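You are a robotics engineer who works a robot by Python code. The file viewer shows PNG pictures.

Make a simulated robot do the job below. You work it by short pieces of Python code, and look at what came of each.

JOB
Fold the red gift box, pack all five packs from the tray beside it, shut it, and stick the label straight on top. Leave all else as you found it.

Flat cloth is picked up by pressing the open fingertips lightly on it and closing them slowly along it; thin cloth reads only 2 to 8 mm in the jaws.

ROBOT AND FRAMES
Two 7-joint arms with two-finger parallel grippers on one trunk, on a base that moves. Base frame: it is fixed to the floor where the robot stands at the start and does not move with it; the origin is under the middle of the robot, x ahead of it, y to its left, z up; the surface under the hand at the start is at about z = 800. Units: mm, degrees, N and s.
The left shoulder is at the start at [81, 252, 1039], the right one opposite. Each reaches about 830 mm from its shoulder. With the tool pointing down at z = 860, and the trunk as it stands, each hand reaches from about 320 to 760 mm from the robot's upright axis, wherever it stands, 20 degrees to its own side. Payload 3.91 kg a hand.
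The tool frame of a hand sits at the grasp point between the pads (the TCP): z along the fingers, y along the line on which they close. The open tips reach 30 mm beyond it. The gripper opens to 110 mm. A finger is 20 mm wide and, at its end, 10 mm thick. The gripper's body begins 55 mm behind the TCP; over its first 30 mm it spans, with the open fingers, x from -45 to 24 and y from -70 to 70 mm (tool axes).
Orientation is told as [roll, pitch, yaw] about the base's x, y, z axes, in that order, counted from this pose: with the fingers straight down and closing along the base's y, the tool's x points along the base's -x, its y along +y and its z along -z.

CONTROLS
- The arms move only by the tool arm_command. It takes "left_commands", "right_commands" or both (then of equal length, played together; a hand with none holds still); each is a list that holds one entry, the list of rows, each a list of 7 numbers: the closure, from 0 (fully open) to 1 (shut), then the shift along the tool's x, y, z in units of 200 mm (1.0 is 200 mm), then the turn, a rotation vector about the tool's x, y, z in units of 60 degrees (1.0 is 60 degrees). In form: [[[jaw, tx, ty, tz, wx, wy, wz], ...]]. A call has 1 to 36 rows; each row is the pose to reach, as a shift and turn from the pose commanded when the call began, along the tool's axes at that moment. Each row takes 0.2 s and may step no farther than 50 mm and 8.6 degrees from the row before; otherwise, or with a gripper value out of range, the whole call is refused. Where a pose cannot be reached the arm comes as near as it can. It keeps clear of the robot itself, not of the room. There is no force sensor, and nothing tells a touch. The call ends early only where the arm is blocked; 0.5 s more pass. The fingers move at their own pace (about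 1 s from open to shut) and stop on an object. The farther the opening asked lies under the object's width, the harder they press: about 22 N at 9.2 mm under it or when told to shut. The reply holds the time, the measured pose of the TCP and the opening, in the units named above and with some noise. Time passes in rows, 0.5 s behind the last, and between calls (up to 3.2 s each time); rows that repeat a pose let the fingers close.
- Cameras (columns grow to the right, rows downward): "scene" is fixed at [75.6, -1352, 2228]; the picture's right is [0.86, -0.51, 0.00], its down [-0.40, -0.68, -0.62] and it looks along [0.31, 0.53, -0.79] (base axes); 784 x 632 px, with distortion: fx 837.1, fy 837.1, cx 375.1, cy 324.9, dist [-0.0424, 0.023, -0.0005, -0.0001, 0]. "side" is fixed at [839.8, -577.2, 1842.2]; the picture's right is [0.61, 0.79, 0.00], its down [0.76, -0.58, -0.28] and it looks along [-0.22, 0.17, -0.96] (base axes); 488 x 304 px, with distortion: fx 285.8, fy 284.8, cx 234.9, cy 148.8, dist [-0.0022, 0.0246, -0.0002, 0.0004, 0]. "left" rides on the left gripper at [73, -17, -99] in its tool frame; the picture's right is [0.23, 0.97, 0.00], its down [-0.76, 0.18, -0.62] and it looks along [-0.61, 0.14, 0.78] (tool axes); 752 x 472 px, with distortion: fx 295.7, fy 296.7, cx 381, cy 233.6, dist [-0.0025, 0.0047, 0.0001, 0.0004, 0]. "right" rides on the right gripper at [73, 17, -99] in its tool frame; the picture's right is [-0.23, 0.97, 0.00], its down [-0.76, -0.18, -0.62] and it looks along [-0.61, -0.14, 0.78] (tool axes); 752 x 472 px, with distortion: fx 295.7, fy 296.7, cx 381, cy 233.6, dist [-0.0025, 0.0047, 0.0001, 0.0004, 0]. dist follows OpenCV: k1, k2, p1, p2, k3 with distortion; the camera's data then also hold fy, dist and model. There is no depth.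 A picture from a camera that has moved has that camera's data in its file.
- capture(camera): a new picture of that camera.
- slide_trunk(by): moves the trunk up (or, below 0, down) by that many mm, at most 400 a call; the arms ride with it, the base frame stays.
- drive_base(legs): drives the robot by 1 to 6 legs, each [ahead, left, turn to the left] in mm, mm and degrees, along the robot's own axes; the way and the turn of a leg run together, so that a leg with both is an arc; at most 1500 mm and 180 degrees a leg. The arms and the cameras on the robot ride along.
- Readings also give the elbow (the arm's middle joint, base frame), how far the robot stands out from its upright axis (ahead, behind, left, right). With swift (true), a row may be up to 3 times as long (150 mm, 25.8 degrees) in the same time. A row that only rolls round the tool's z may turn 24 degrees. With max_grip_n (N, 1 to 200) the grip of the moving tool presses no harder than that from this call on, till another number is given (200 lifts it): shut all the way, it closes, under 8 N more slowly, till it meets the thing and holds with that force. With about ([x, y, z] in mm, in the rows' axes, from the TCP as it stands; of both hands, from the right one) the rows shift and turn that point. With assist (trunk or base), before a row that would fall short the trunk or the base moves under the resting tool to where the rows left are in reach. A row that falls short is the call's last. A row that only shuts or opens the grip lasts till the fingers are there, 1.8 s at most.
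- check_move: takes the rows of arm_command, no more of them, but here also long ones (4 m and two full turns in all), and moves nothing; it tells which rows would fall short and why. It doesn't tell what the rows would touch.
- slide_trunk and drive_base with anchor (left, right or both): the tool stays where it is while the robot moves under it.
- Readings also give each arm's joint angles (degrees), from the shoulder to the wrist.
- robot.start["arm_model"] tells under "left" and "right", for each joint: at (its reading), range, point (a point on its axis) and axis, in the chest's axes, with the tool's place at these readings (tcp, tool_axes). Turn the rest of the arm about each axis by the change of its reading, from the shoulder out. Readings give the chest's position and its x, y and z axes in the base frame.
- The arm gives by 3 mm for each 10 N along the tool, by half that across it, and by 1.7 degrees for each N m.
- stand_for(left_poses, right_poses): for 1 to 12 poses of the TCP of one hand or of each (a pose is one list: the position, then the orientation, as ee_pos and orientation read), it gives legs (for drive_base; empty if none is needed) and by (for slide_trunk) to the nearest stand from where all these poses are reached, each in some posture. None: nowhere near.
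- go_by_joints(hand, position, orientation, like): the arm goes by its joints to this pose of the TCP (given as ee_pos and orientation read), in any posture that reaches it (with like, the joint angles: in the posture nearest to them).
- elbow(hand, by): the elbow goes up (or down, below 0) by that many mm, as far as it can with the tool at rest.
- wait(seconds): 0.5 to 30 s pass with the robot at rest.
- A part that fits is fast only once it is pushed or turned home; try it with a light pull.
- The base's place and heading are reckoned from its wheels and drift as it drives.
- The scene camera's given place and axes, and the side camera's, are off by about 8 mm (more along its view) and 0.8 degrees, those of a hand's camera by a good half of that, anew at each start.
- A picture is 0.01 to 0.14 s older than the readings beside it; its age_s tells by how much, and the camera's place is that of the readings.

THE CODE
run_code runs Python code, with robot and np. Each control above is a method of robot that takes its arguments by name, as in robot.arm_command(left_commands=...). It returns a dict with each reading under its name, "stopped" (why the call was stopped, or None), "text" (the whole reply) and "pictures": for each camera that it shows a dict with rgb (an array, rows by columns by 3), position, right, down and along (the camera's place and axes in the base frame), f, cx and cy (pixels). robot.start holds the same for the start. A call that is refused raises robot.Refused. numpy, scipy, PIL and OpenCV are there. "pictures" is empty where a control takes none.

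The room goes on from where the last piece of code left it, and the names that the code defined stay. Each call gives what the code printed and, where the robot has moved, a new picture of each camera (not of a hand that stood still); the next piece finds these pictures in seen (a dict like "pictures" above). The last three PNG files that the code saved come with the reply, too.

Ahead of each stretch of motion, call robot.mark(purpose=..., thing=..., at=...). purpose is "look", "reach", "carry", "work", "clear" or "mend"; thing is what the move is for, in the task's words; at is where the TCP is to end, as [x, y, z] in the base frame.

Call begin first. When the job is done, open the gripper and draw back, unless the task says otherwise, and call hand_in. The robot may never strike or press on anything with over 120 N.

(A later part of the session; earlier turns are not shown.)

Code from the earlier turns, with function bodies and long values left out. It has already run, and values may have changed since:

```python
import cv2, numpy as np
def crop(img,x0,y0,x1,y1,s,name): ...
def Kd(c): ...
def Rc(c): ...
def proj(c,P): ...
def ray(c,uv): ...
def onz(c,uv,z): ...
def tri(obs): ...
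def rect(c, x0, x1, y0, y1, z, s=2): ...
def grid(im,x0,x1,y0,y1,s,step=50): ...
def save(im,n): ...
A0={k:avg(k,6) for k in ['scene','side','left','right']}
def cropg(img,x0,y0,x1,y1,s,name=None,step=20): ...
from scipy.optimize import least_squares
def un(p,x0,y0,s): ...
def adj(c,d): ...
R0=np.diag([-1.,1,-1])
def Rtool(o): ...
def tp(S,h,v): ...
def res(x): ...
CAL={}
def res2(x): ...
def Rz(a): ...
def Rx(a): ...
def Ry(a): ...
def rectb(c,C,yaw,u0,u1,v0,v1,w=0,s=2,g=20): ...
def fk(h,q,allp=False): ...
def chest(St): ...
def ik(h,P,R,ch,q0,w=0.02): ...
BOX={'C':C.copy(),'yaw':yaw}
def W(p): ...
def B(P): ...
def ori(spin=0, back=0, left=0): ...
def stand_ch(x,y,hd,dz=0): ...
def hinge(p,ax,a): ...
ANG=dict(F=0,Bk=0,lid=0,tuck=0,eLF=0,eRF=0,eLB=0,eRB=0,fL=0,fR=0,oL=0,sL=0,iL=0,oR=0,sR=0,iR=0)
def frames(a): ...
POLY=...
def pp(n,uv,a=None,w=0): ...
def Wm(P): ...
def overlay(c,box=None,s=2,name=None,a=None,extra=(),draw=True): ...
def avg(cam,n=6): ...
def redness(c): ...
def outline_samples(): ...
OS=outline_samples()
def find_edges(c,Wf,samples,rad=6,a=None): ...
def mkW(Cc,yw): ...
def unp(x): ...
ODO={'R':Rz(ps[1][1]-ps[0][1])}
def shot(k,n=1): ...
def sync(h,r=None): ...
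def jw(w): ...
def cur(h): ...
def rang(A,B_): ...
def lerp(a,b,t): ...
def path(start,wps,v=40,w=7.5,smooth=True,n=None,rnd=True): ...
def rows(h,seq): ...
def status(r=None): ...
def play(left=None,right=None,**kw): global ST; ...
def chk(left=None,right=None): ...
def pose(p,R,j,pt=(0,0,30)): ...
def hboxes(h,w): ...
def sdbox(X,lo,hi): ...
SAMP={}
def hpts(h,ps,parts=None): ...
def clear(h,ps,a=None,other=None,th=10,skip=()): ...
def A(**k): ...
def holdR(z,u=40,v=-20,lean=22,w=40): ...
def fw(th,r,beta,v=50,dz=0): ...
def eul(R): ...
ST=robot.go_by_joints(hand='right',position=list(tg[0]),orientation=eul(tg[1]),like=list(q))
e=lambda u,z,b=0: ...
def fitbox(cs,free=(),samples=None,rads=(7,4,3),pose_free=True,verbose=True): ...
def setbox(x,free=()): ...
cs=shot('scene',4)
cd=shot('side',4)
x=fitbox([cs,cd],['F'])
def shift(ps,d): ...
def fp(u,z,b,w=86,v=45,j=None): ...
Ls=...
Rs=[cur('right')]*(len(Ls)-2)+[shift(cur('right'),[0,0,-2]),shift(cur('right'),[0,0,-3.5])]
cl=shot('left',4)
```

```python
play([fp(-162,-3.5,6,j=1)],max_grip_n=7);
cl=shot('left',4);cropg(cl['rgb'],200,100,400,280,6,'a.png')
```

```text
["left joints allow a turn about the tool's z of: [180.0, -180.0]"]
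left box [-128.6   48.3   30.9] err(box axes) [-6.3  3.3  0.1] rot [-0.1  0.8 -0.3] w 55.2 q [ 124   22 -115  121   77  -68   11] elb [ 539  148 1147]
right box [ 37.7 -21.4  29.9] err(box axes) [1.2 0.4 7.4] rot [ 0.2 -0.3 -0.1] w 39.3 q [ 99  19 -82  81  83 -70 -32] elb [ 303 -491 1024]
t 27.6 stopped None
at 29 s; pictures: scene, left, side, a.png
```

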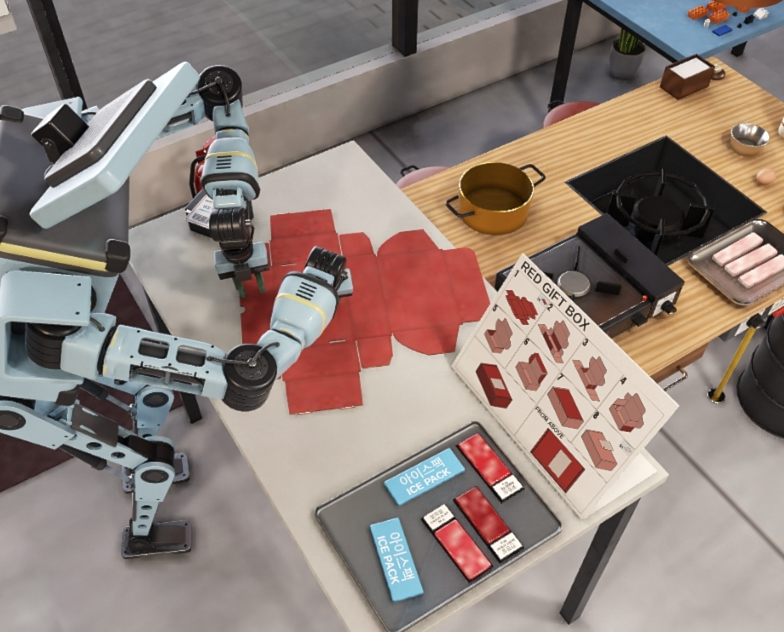

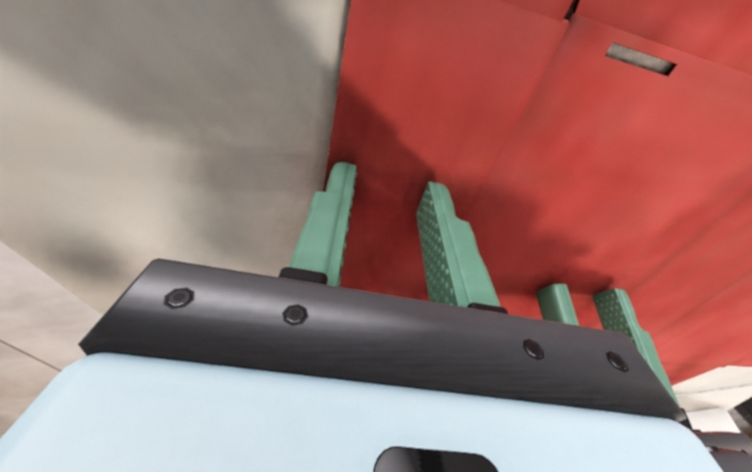

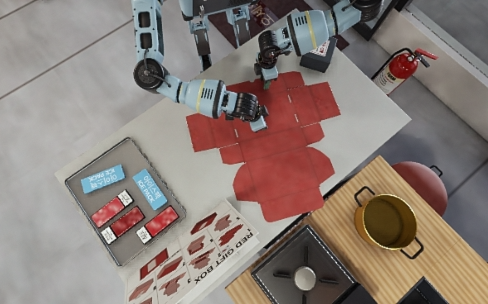

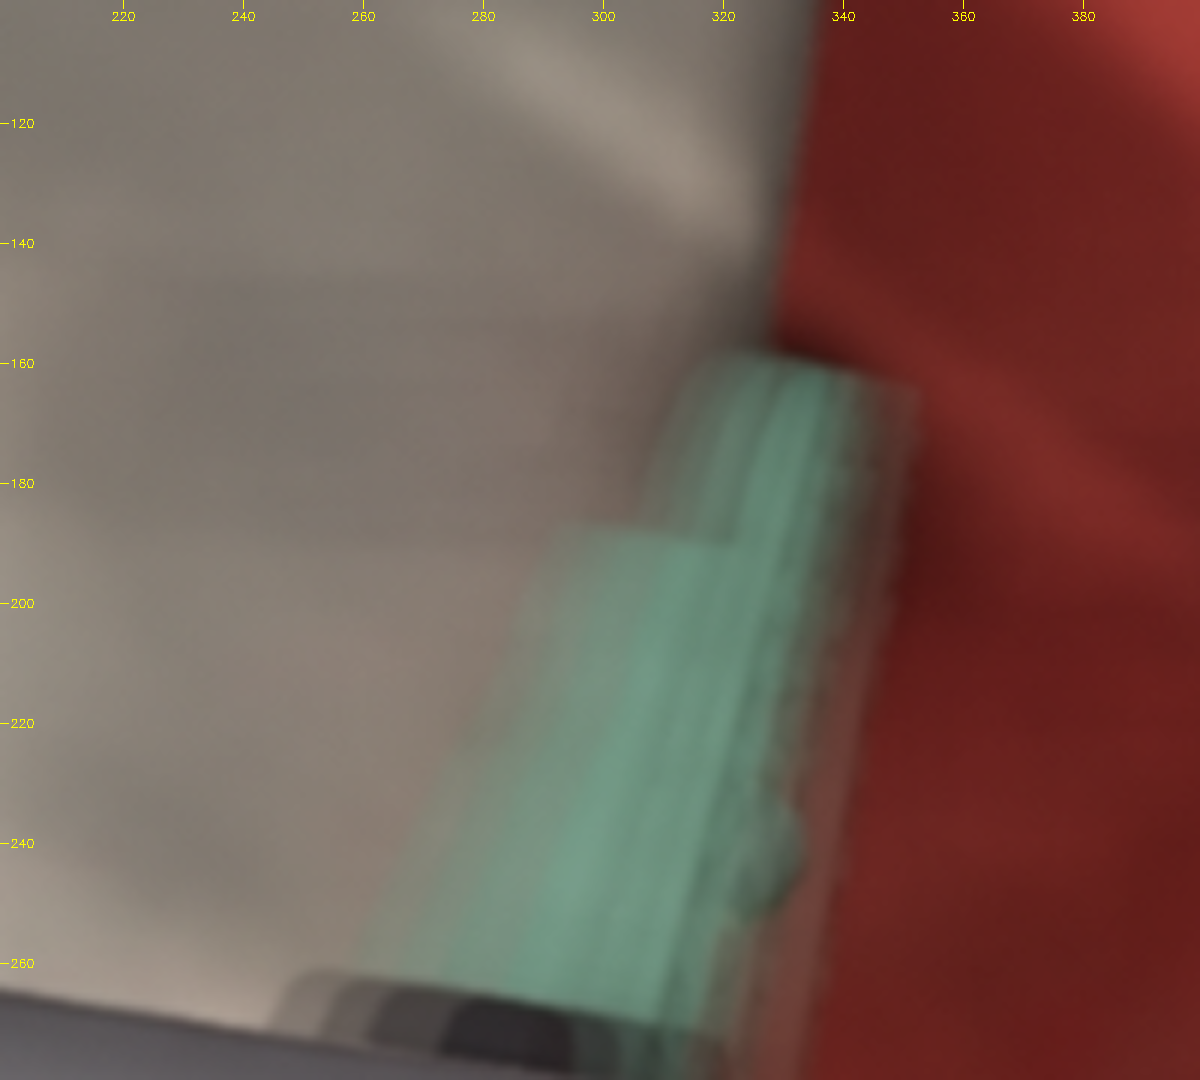

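```python
cs=shot('scene',4);cd=shot('side',4);cl=shot('left',4);cr=shot('right',2)
x=fitbox([cs,cd],['F'],rads=(12,7,4,3));setbox(x,['F'])
overlay(cl,(150,0,700,320),3,'a.png');cropg(cl['rgb'],280,120,460,260,8,'b.png');overlay(cr,(300,0,752,340),3,'c.png')
```

```text
[59, 61] 23.1 shift [10. -0.  0.] yaw -21.44 {'F': np.float64(1.3)}
at 31 s; pictures: a.png, b.png, c.png
```

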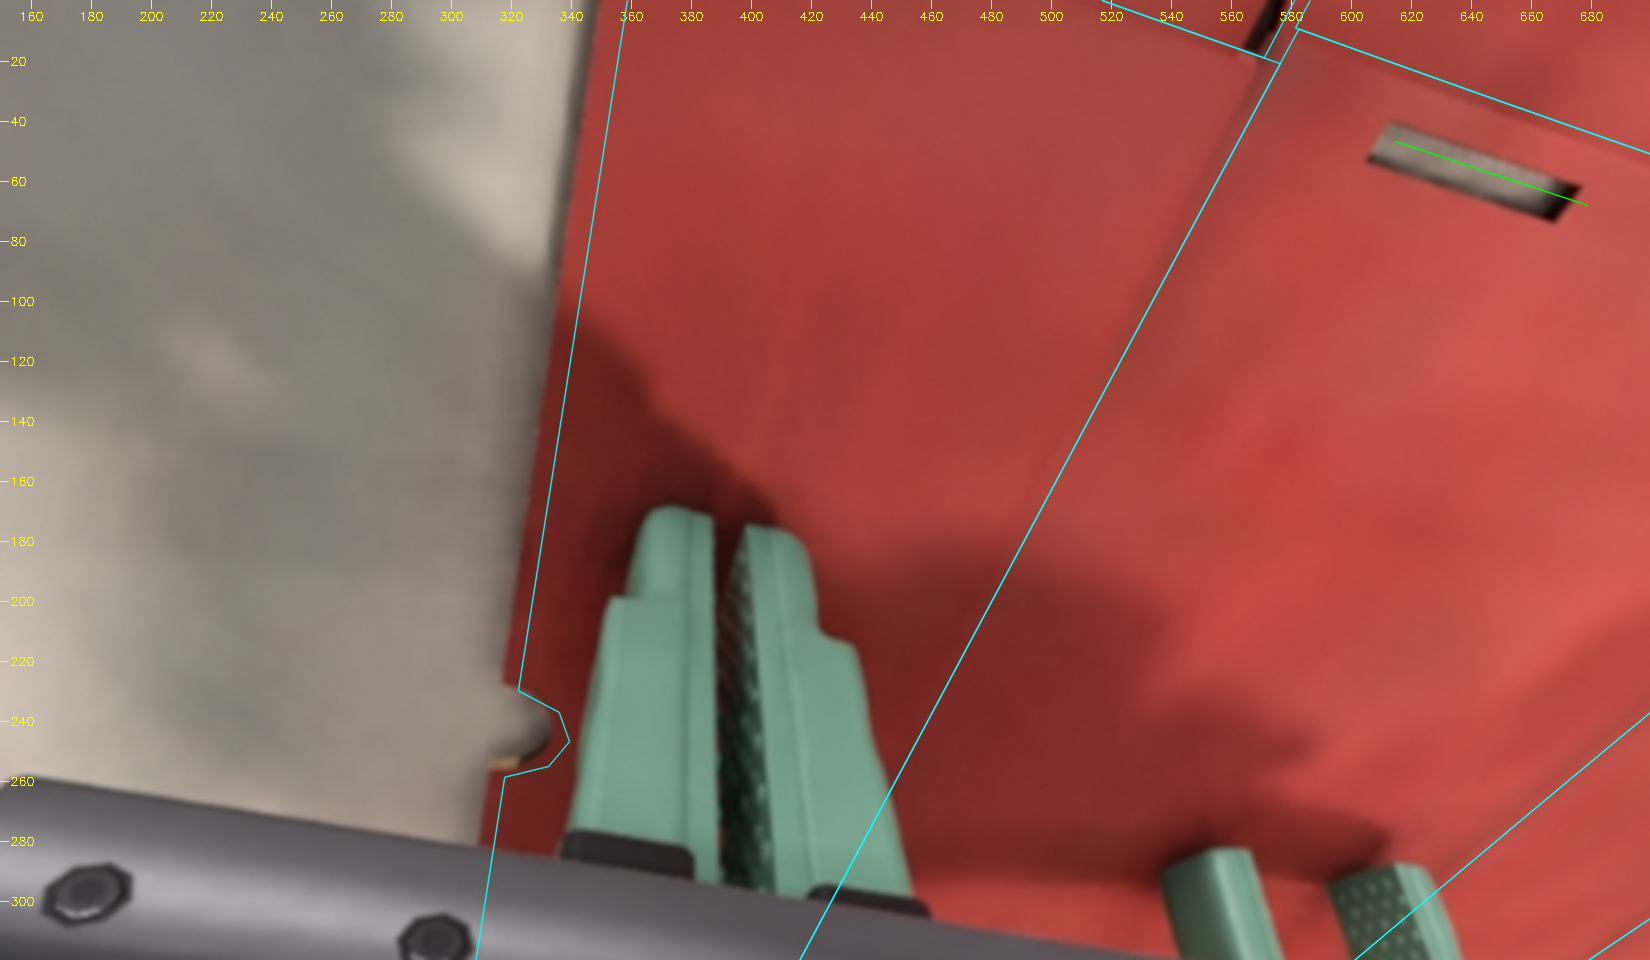

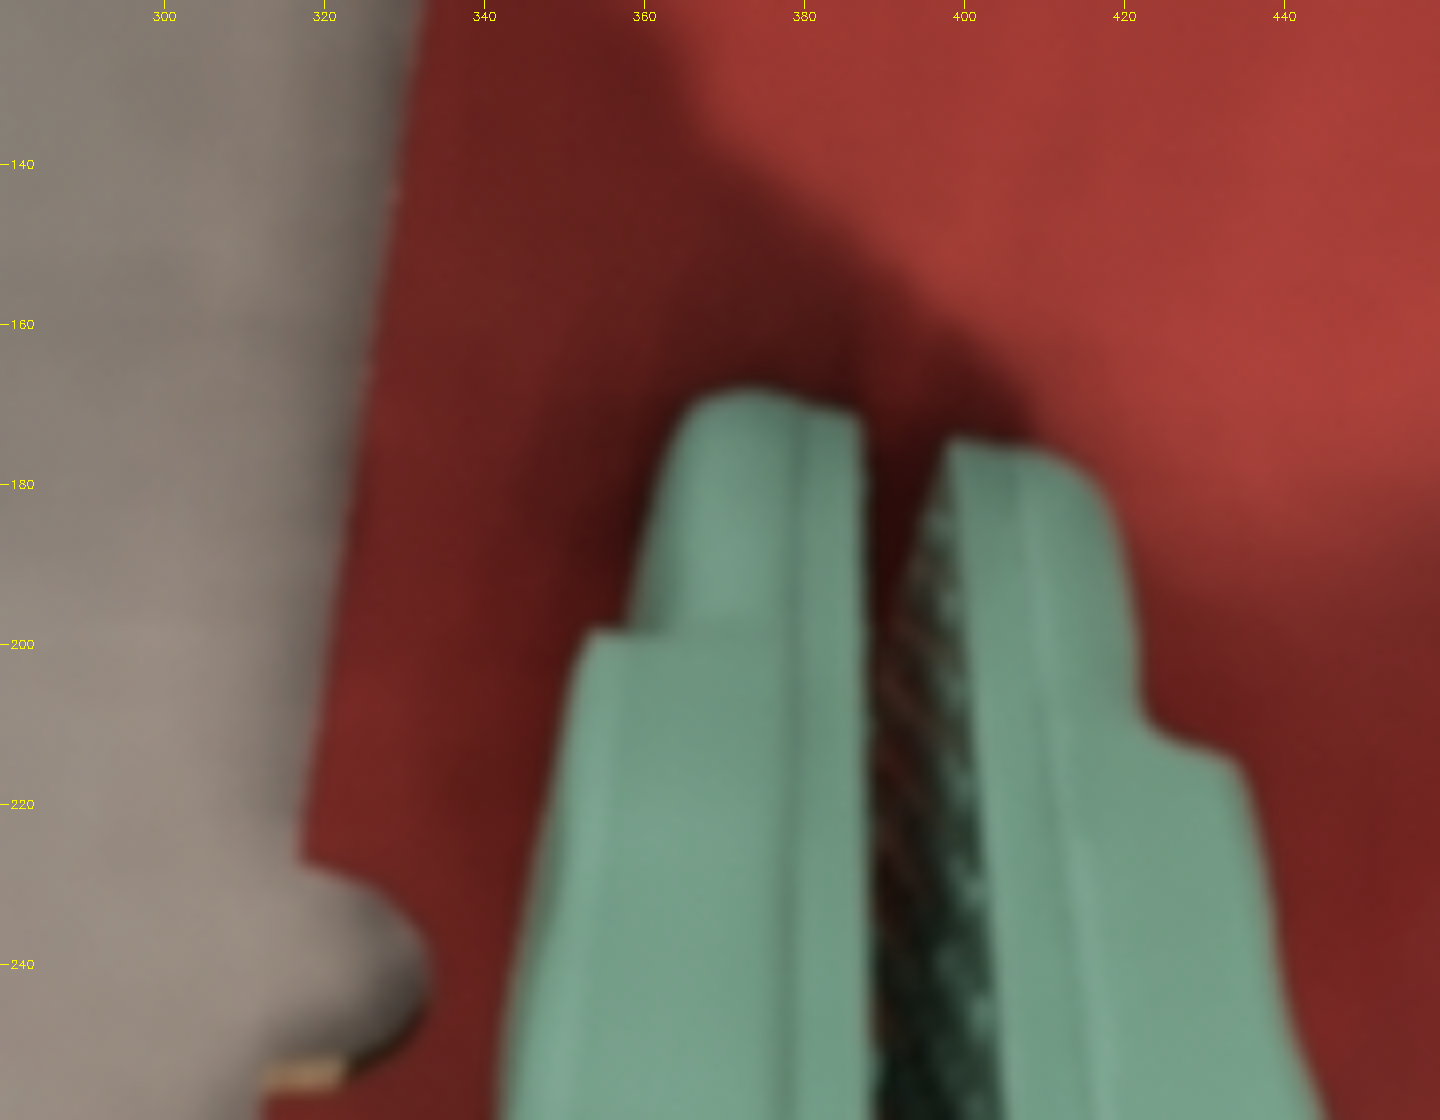

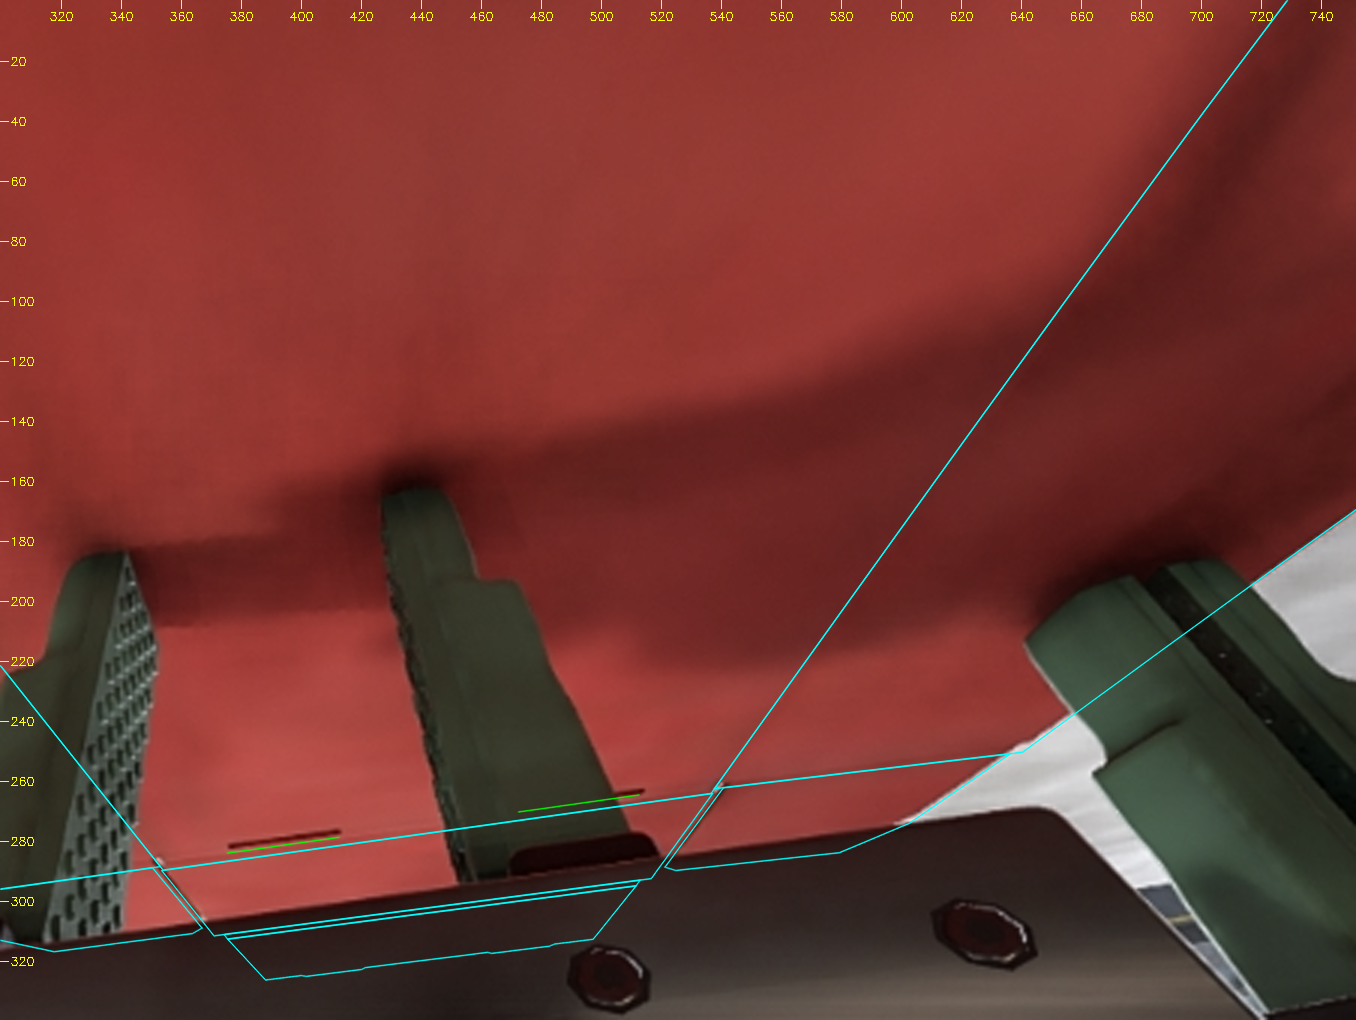

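```python
print(ST['text'])
cropg(ST['pictures']['left']['rgb'],270,110,400,280,8,'a.png')
cropg(ST['pictures']['scene']['rgb'],215,230,320,390,7,'b.png')
```

```text
time: 27.6
left_ee_pos: [445.0, -118.7, 834.9]
left_orientation: [5.2, -0.1, -110.4]
left_width: 55.2
left_joint angles: [123.6, 21.5, -115.1, 120.8, 77.2, -68.4, 10.6]
left_elbow: [538.7, 147.5, 1146.9]
right_ee_pos: [577.3, -241.3, 833.9]
right_orientation: [-0.3, -22.2, 70.9]
right_width: 39.3
right_joint angles: [98.9, 18.9, -81.6, 80.6, 83.4, -69.8, -31.9]
right_elbow: [302.8, -491.3, 1024.5]
left joints allow a turn about the tool's z of: [180.0, -180.0]
trunk travel left (down, up): [-390.0, 124.0]
robot x, y, heading: [61.0, -54.0, -19.2]
stands out: [606.0, 296.0, 418.0, 402.0]
chest position: [105.9, -69.4, 1134.6]
chest axes: [[0.8349, -0.2938, -0.4654], [0.332, 0.9433, 0.0001], [0.439, -0.1546, 0.8851]]
Traceback (most recent call last):
  File "code25", line 3, in <module>
    cropg(ST['pictures']['left']['rgb'],270,110,400,280,8,'a.png')
          ~~~~~~~~~~~~~~^^^^^^^^
KeyError: 'left'
at 31 s; pictures: none, as the robot has not moved
```

```python
c0=cur('left')
Ls=[(c0[0]+[0,0,8],c0[1],jw(20)),(c0[0]+[0,0,10],c0[1],jw(45)),fp(-167,8,6,j=jw(70)),fp(-169,6,6),fp(-169,0,6),fp(-168,-4.5,6),fp(-165,-4.5,6)]
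play(Ls,max_grip_n=200);
cl=shot('left',4);overlay(cl,(230,110,380,280),7,'a.png')
```

```text
["left joints allow a turn about the tool's z of: [180.0, -170.0]"]
left box [-127.4   46.6   31.5] err(box axes) [-2.   1.6  1.7] rot [-0.   0.2  0.1] w 86.6 q [ 123   22 -115  119   77  -68    8] elb [ 539  151 1145]
right box [ 28.3 -20.6  29.7] err(box axes) [1.2 0.5 7.2] rot [ 0.4 -0.3 -0.1] w 39.3 q [ 98  19 -82  80  83 -70 -32] elb [ 302 -488 1027]
t 32.6 stopped None
at 33 s; pictures: scene, left, side, a.png
```

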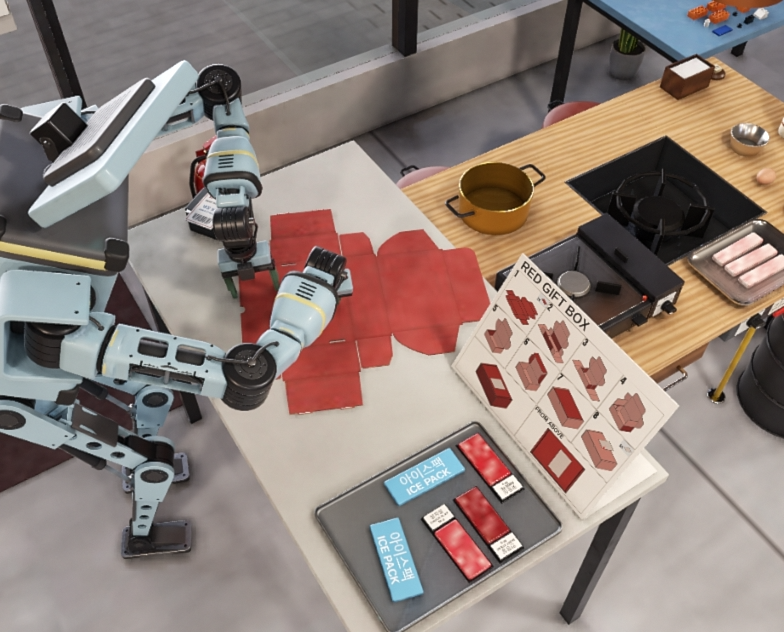

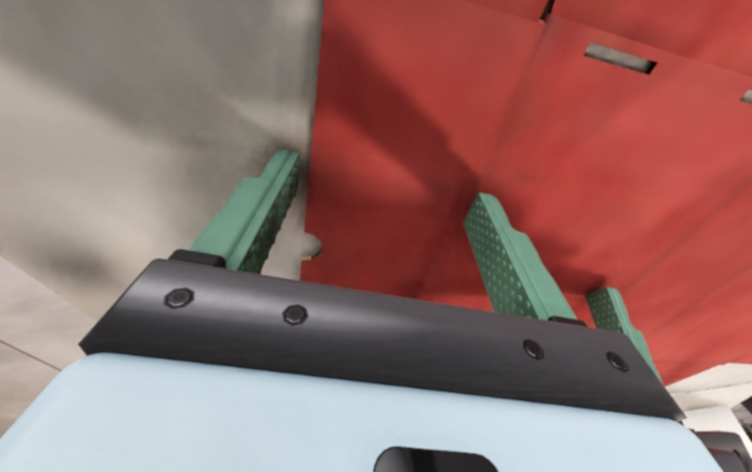

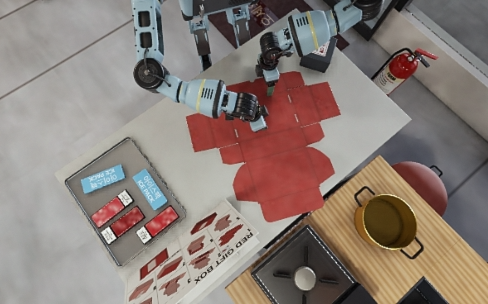

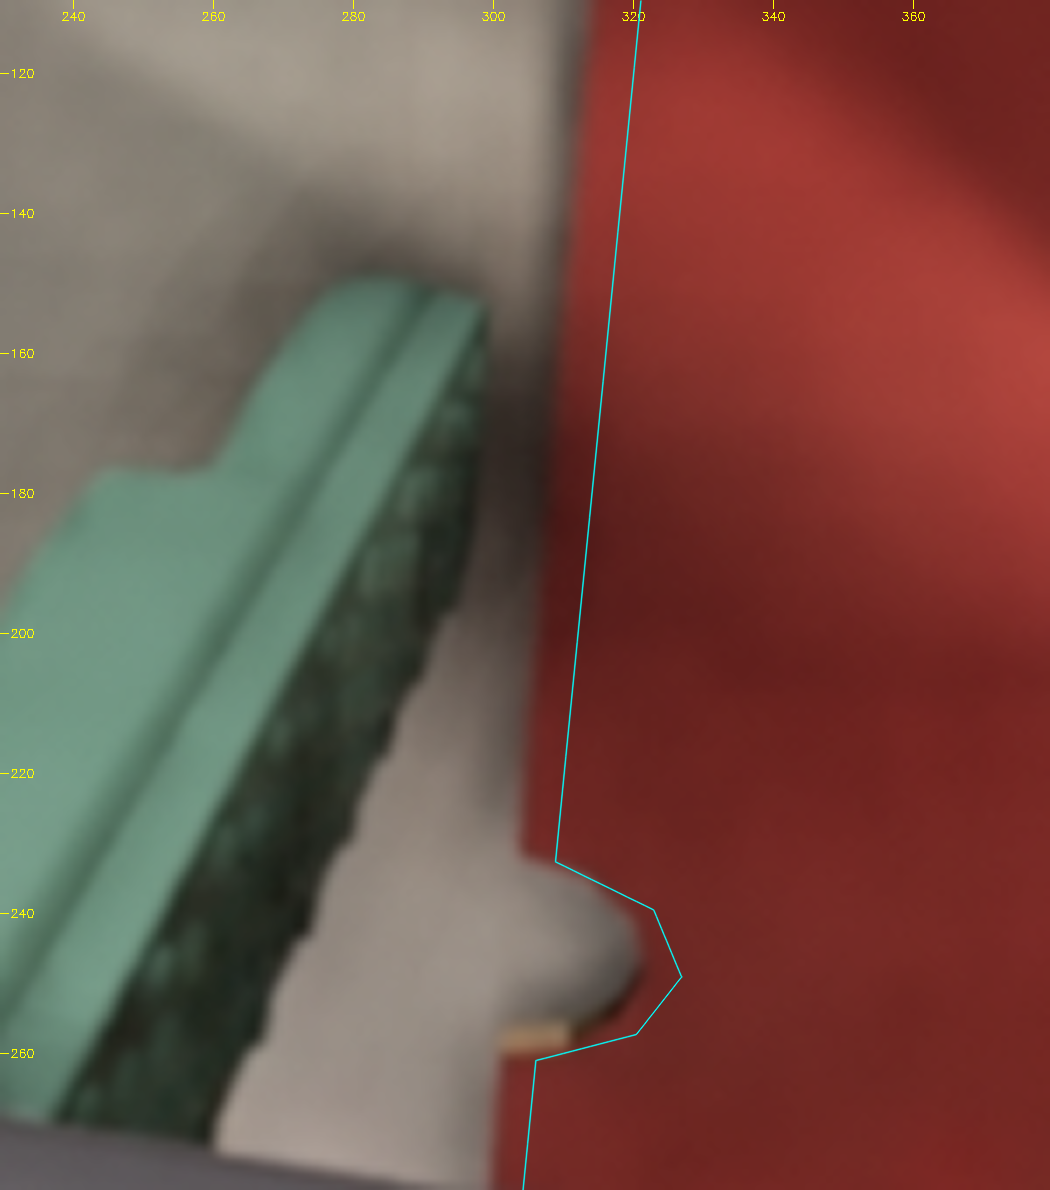

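```python
def fa(th,r,b,dz=-4.5):
    t=np.radians(th);return fp(-81.5-r*np.cos(t),dz+r*np.sin(t),b)
ims=[]
def snap():
    c=shot('left',1);ims.append(cropg(c['rgb'],230,110,350,280,5));return c
play([fa(0,79,6),fa(0,76,6)]);c1=snap()
play([fa(3,76,6),fa(6.5,76,6)]);c2=snap()
save(np.hstack(ims),'a.png');overlay(c2,(150,0,700,320),3,'b.png',A(F=7))
```

```text
["left joints allow a turn about the tool's z of: [180.0, -170.0]"]
left box [-122.3   47.9   30.6] err(box axes) [-4.4  2.9  0.8] rot [ 0.1  0.6 -0.2] w 88.1 q [ 123   22 -115  118   78  -68    6] elb [ 540  148 1149]
right box [ 28.2 -20.5  29.7] err(box axes) [1.1 0.6 7.2] rot [ 0.2 -0.5 -0.1] w 39.3 q [ 98  19 -82  80  83 -70 -32] elb [ 306 -490 1026]
t 33.3 stopped None
["left joints allow a turn about the tool's z of: [180.0, -170.0]"]
left box [-118.    45.2   38.1] err(box axes) [-0.6  0.2 -0.3] rot [-0.  -0.2 -0.1] w 86.1 q [ 124   22 -114  118   78  -68    6] elb [ 538  149 1150]
right box [ 28.2 -20.5  29.7] err(box axes) [1.1 0.6 7.2] rot [ 0.3 -0.3 -0.1] w 39.0 q [ 98  19 -82  80  83 -70 -32] elb [ 305 -490 1026]
t 34.2 stopped None
at 34 s; pictures: scene, left, side, a.png, b.png
```

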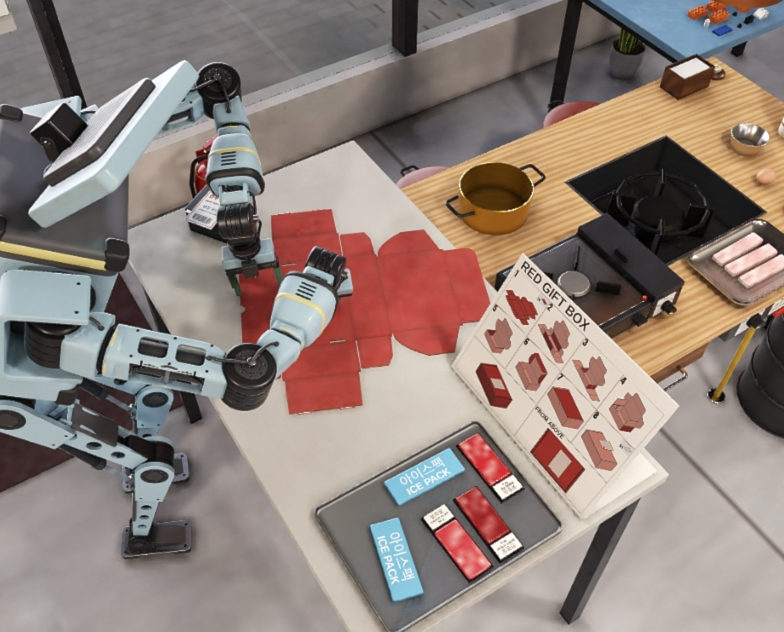

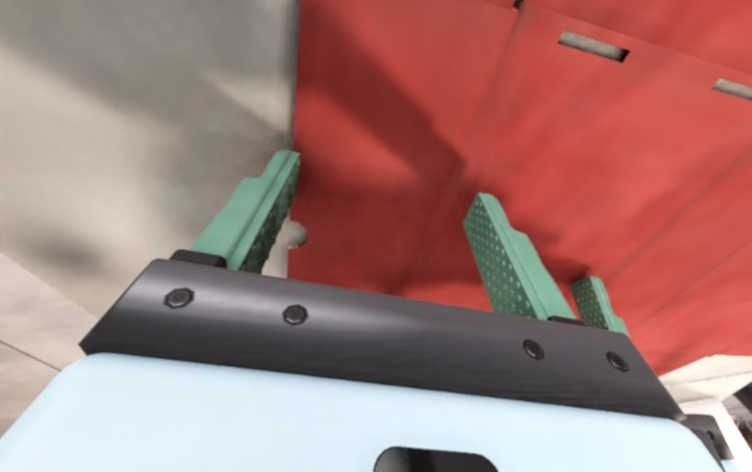

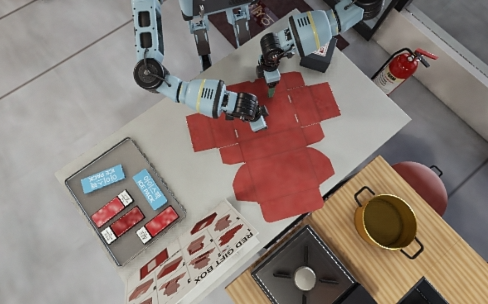

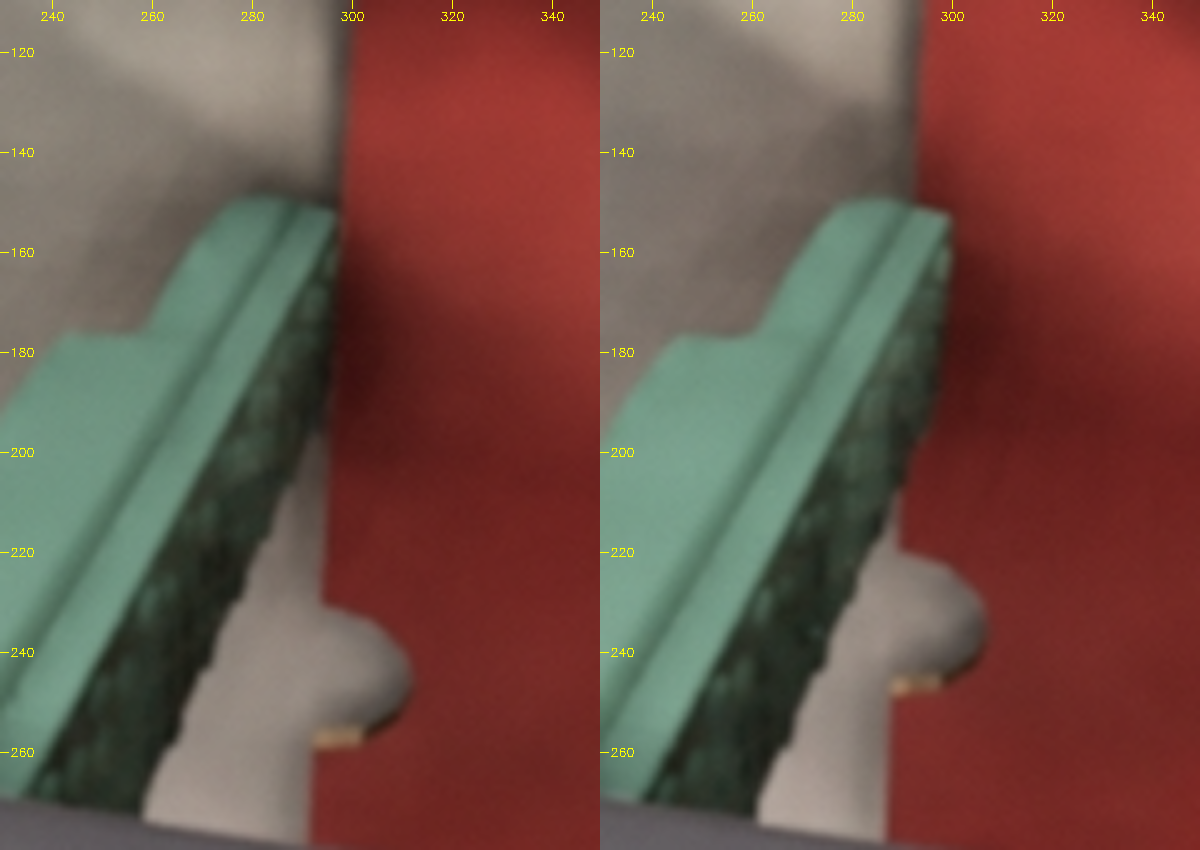

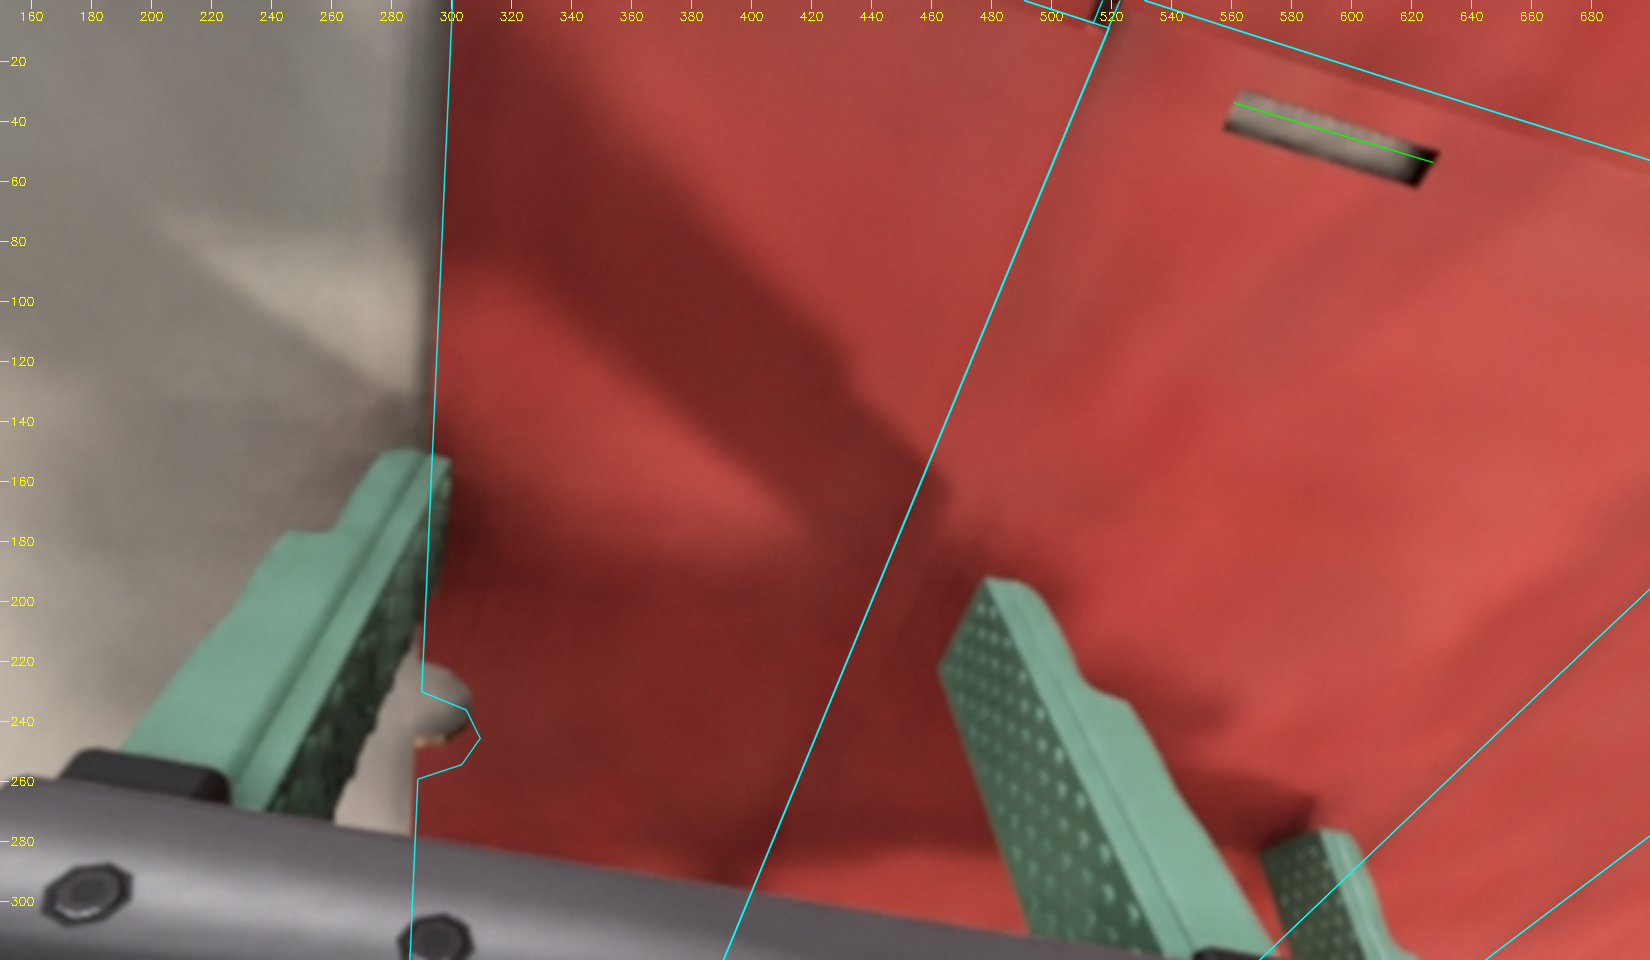

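```python
cs=shot('scene',4);cd=shot('side',4)
x=fitbox([cs,cd],['F']);setbox(x,['F']);print(BOX)
def fixed(c0,k):
    c=adj(c0,CAL[k]);c['position']=ODO['R']@c['position']+ODO['t']
    for a in ['right','down','along']: c[a]=ODO['R']@c[a]
    return c
s0=fixed(A0['scene'],'scene');d0=fixed(A0['side'],'side')
save(grid(rect(s0,200,700,-700,250,801,1.7),200,700,-700,250,1.7),'a.png')
save(grid(rect(d0,200,700,-700,250,801,1.7),200,700,-700,250,1.7),'b.png')
print(onz(s0,[(229.6,243.4),(253,218.4),(190,230.4)],801))
```

```text
[58, 61] 23.7 shift [0.8 0.2 0. ] yaw -21.69 {'F': np.float64(1.4)}
{'C': array([ 559.38, -211.8 ,  803.96]), 'yaw': np.float64(-21.686342951286825)}
[[471.51  54.8  801.  ]
 [556.31 104.92 801.  ]
 [405.34 145.61 801.  ]]
at 34 s; pictures: a.png, b.png
```

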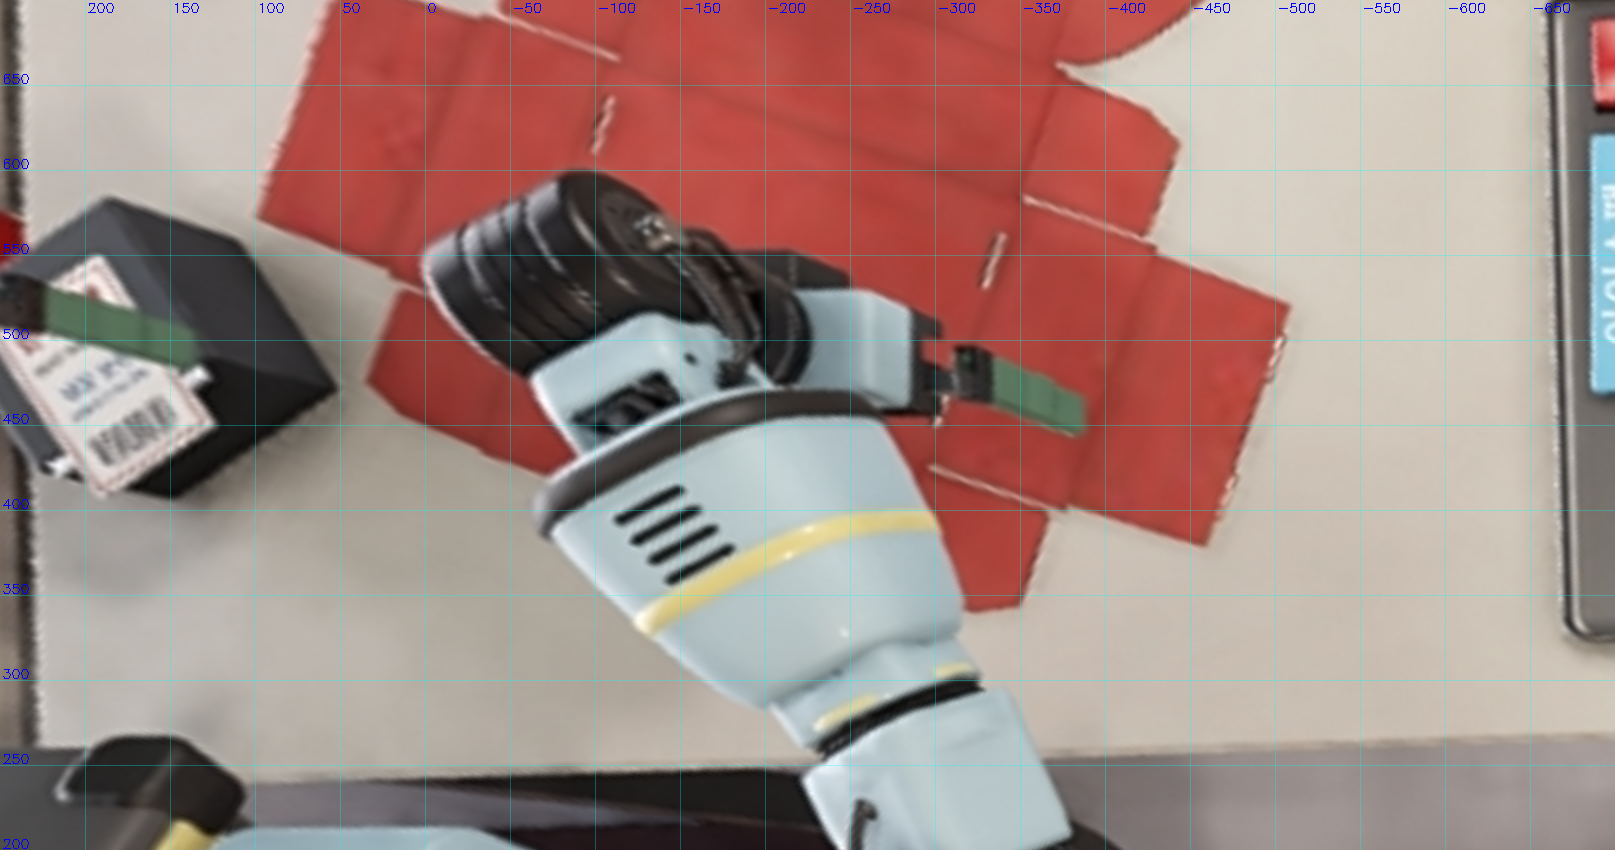

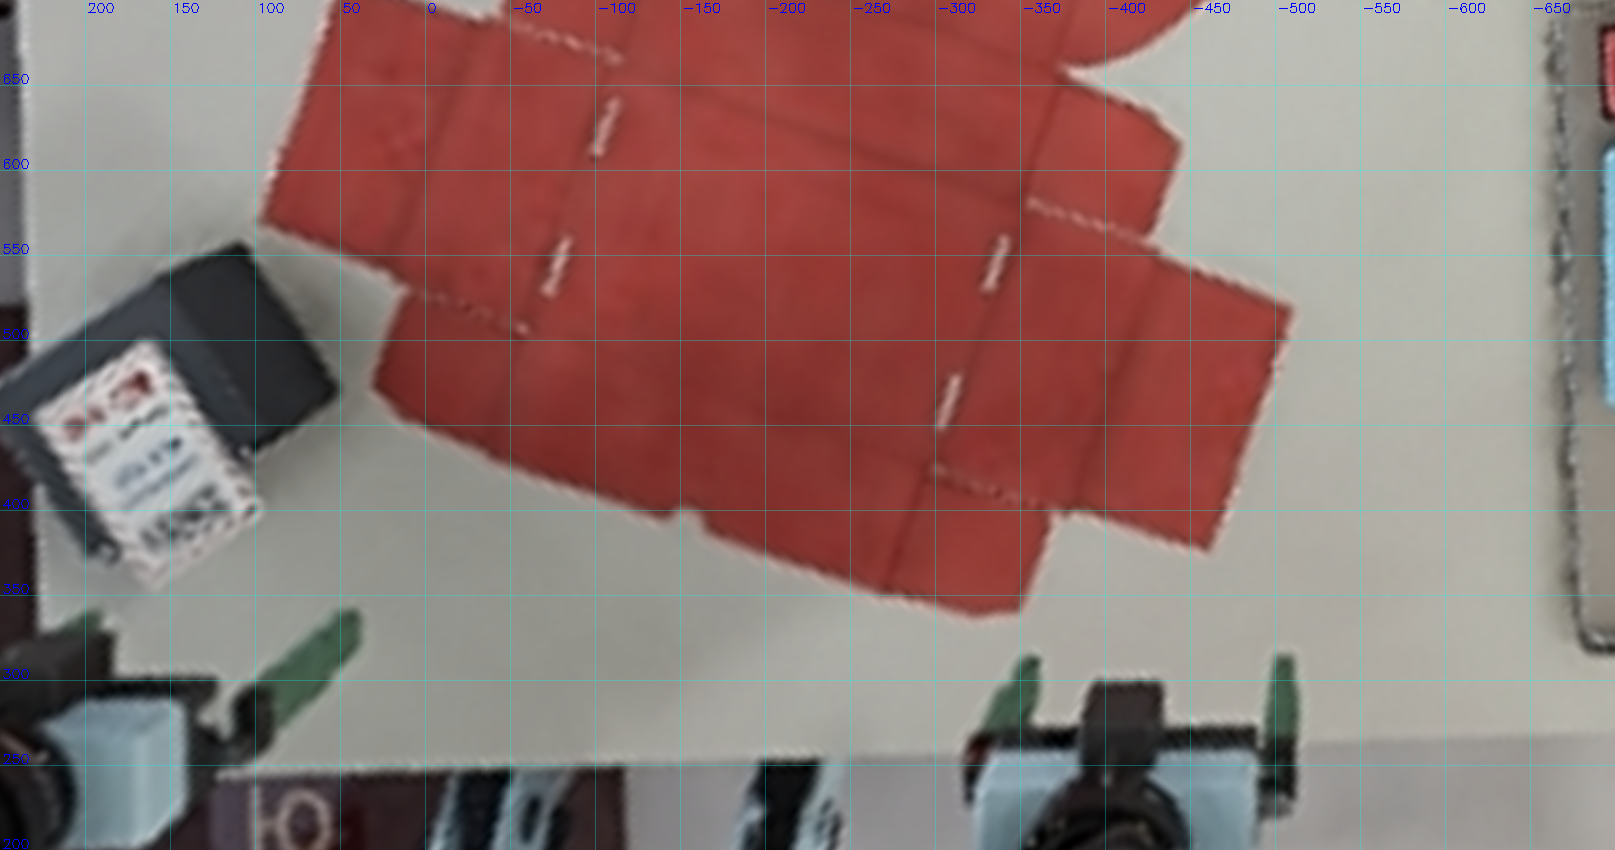

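```python
print(onz(s0,[(451.5,367.3),(583,519)],801),onz(d0,[(223,199.5)],801))
DISP=np.float32([(471.5,54.8),(556.3,105),(492,205),(405,150)]);CARD=np.float32([(728,-515),(925,-505),(935,-960),(738,-960)])
allp=np.concatenate([pp(n,SAMP[n][-80:]) for n in POLY]+[pp(n,np.array(POLY[n])) for n in POLY])
def gap(Cc,yw):
    P=(Cc+allp@Rz(yw).T)[:,:2]
    return [round(min(-cv2.pointPolygonTest(Q,(float(a),float(b)),True) for a,b in P)) for Q in (DISP,CARD)]
Cs=BOX['C'].copy();ys=BOX['yaw']
keysB=[(Cs[0],Cs[1],ys),(535,-250,-18),(490,-283,-11),(420,-293,-3),(291,-293,1.7)]
from scipy.interpolate import PchipInterpolator
kk=np.array(keysB);ss=np.r_[0,np.cumsum(np.linalg.norm(np.diff(kk[:,:2],axis=0),axis=1))];fB=PchipInterpolator(ss/ss[-1],kk)
for s in np.linspace(0,1,13):
    k=fB(s);print(k.round(),gap(np.r_[k[:2],804],k[2]))
def hook(s,z,du=0,dv=0,k=None):
    k=fB(0) if k is None else k
    R=Rz(k[2])@R0;P=np.r_[k[:2],BOX['C'][2]]+Rz(k[2])@np.array([92+du,s*(211.5+dv),z]);return (P-R@[0,0,30.],R,1.)
c0=cur('left');c1=cur('right')
Ls=path(c0,[(c0[0]+[0,20,50],c0[1],.4),hook(1,50,5,8),hook(1,5,6,6)],w=8.2)
Rs=path(c1,[(c1[0]+[0,-10,50],c1[1],c1[2]),hook(-1,50,5,8),hook(-1,5,6,6)],w=8.2)
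print([clear('left',p,None,Rs[min(i,len(Rs)-1)],3) for i,p in enumerate(Ls)][::2])
chk(Ls,Rs)
```

```text
[[ 731.34 -524.4   801.  ]
 [ 752.28 -941.72  801.  ]] [[ 729.29 -531.13  801.  ]]
[ 559. -212.  -22.] [37, 21]
[ 547. -234.  -20.] [42, 5]
[ 532. -253.  -18.] [44, -5]
[ 513. -271.  -14.] [40, -11]
[ 491. -283.  -11.] [35, -8]
[ 467. -288.   -8.] [43, 2]
[ 442. -292.   -5.] [54, 19]
[ 416. -293.   -3.] [53, 39]
[ 391. -293.   -1.] [55, 60]
[ 366. -293.   -0.] [61, 81]
[ 341. -293.    1.] [79, 103]
[ 316. -293.    1.] [102, 124]
[ 291. -293.    2.] [123, 134]
[{'zmin': 25.0}, {'zmin': 52.8}, {'zmin': 53.3}, {'zmin': 52.7}, {'zmin': 51.9}, {'zmin': 50.0}, {'zmin': 20.4}]
14 rows: every row is in reach
at 34 s; pictures: scene, side
```

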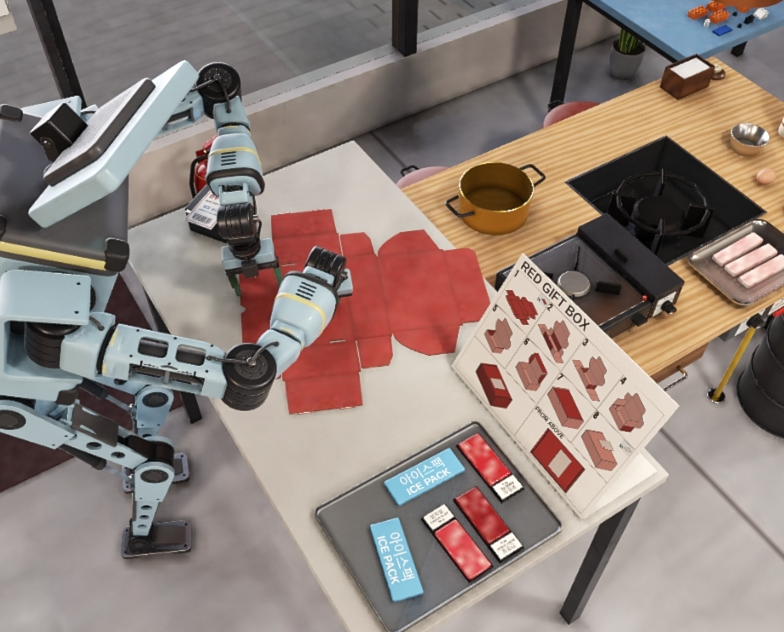

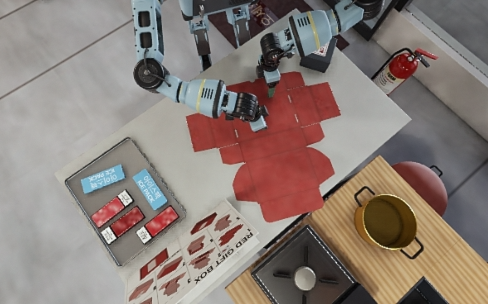

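```python
CARD=np.float32([(730,-522),(925,-512),(935,-960),(750,-945)])
for xx in [545,530,510,485,460,430,400]:
    best=max(((min(gap(np.array([xx,yy,804]),yw)),yy,yw) for yy in range(-290,-210,10) for yw in range(-20,3,3)))
    print(xx,best)
```

```text
545 (44, -290, 1)
530 (44, -290, 1)
510 (45, -290, 1)
485 (47, -290, 1)
460 (48, -290, 1)
430 (47, -290, 1)
400 (55, -290, -8)
at 34 s; pictures: none, as the robot has not moved
```

```python
keysB=[(Cs[0],Cs[1],ys),(542,-245,-13),(515,-275,-4.5),(460,-290,0.5),(291,-293,1.7)]
kk=np.array(keysB);ss=np.r_[0,np.cumsum(np.linalg.norm(np.diff(kk[:,:2],axis=0),axis=1)+2.5*np.abs(np.diff(kk[:,2])))];fB=PchipInterpolator(ss/ss[-1],kk)
print([gap(np.r_[fB(s)[:2],804],fB(s)[2]) for s in np.linspace(0,1,17)])
robot.mark(purpose="reach",thing="red gift box blank (hook it to draw it to the table edge)",at=list(hook(1,-4)[0]))
play(Ls,Rs);
overlay(shot('left',2),(150,0,700,320),2,'a.png');overlay(shot('right',2),(150,0,700,320),2,'b.png')
```

```text
[[37, 28], [33, 26], [31, 26], [29, 27], [27, 29], [28, 33], [35, 37], [44, 41], [50, 45], [48, 46], [48, 49], [51, 57], [54, 71], [66, 89], [83, 109], [103, 131], [123, 141]]
["left joints allow a turn about the tool's z of: [200.0, -140.0]", "right joints allow a turn about the tool's z of: [130.0, -210.0]"]
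left box [ 97.2 218.9  35.6] err(box axes) [-0.8  1.4  0.6] rot [-0.1 -0.2  0.2] w 0.0 q [ 120   28 -112   66  101  -71   34] elb [ 541  183 1125]
right box [  94.7 -216.1   35.9] err(box axes) [-3.3  1.4  0.9] rot [ 0.1 -0.  -0.1] w 0.1 q [103  29 -82  72  78 -87  45] elb [ 274 -540 1054]
t 37.5 stopped None
at 38 s; pictures: scene, right, left, side, a.png, b.png
```

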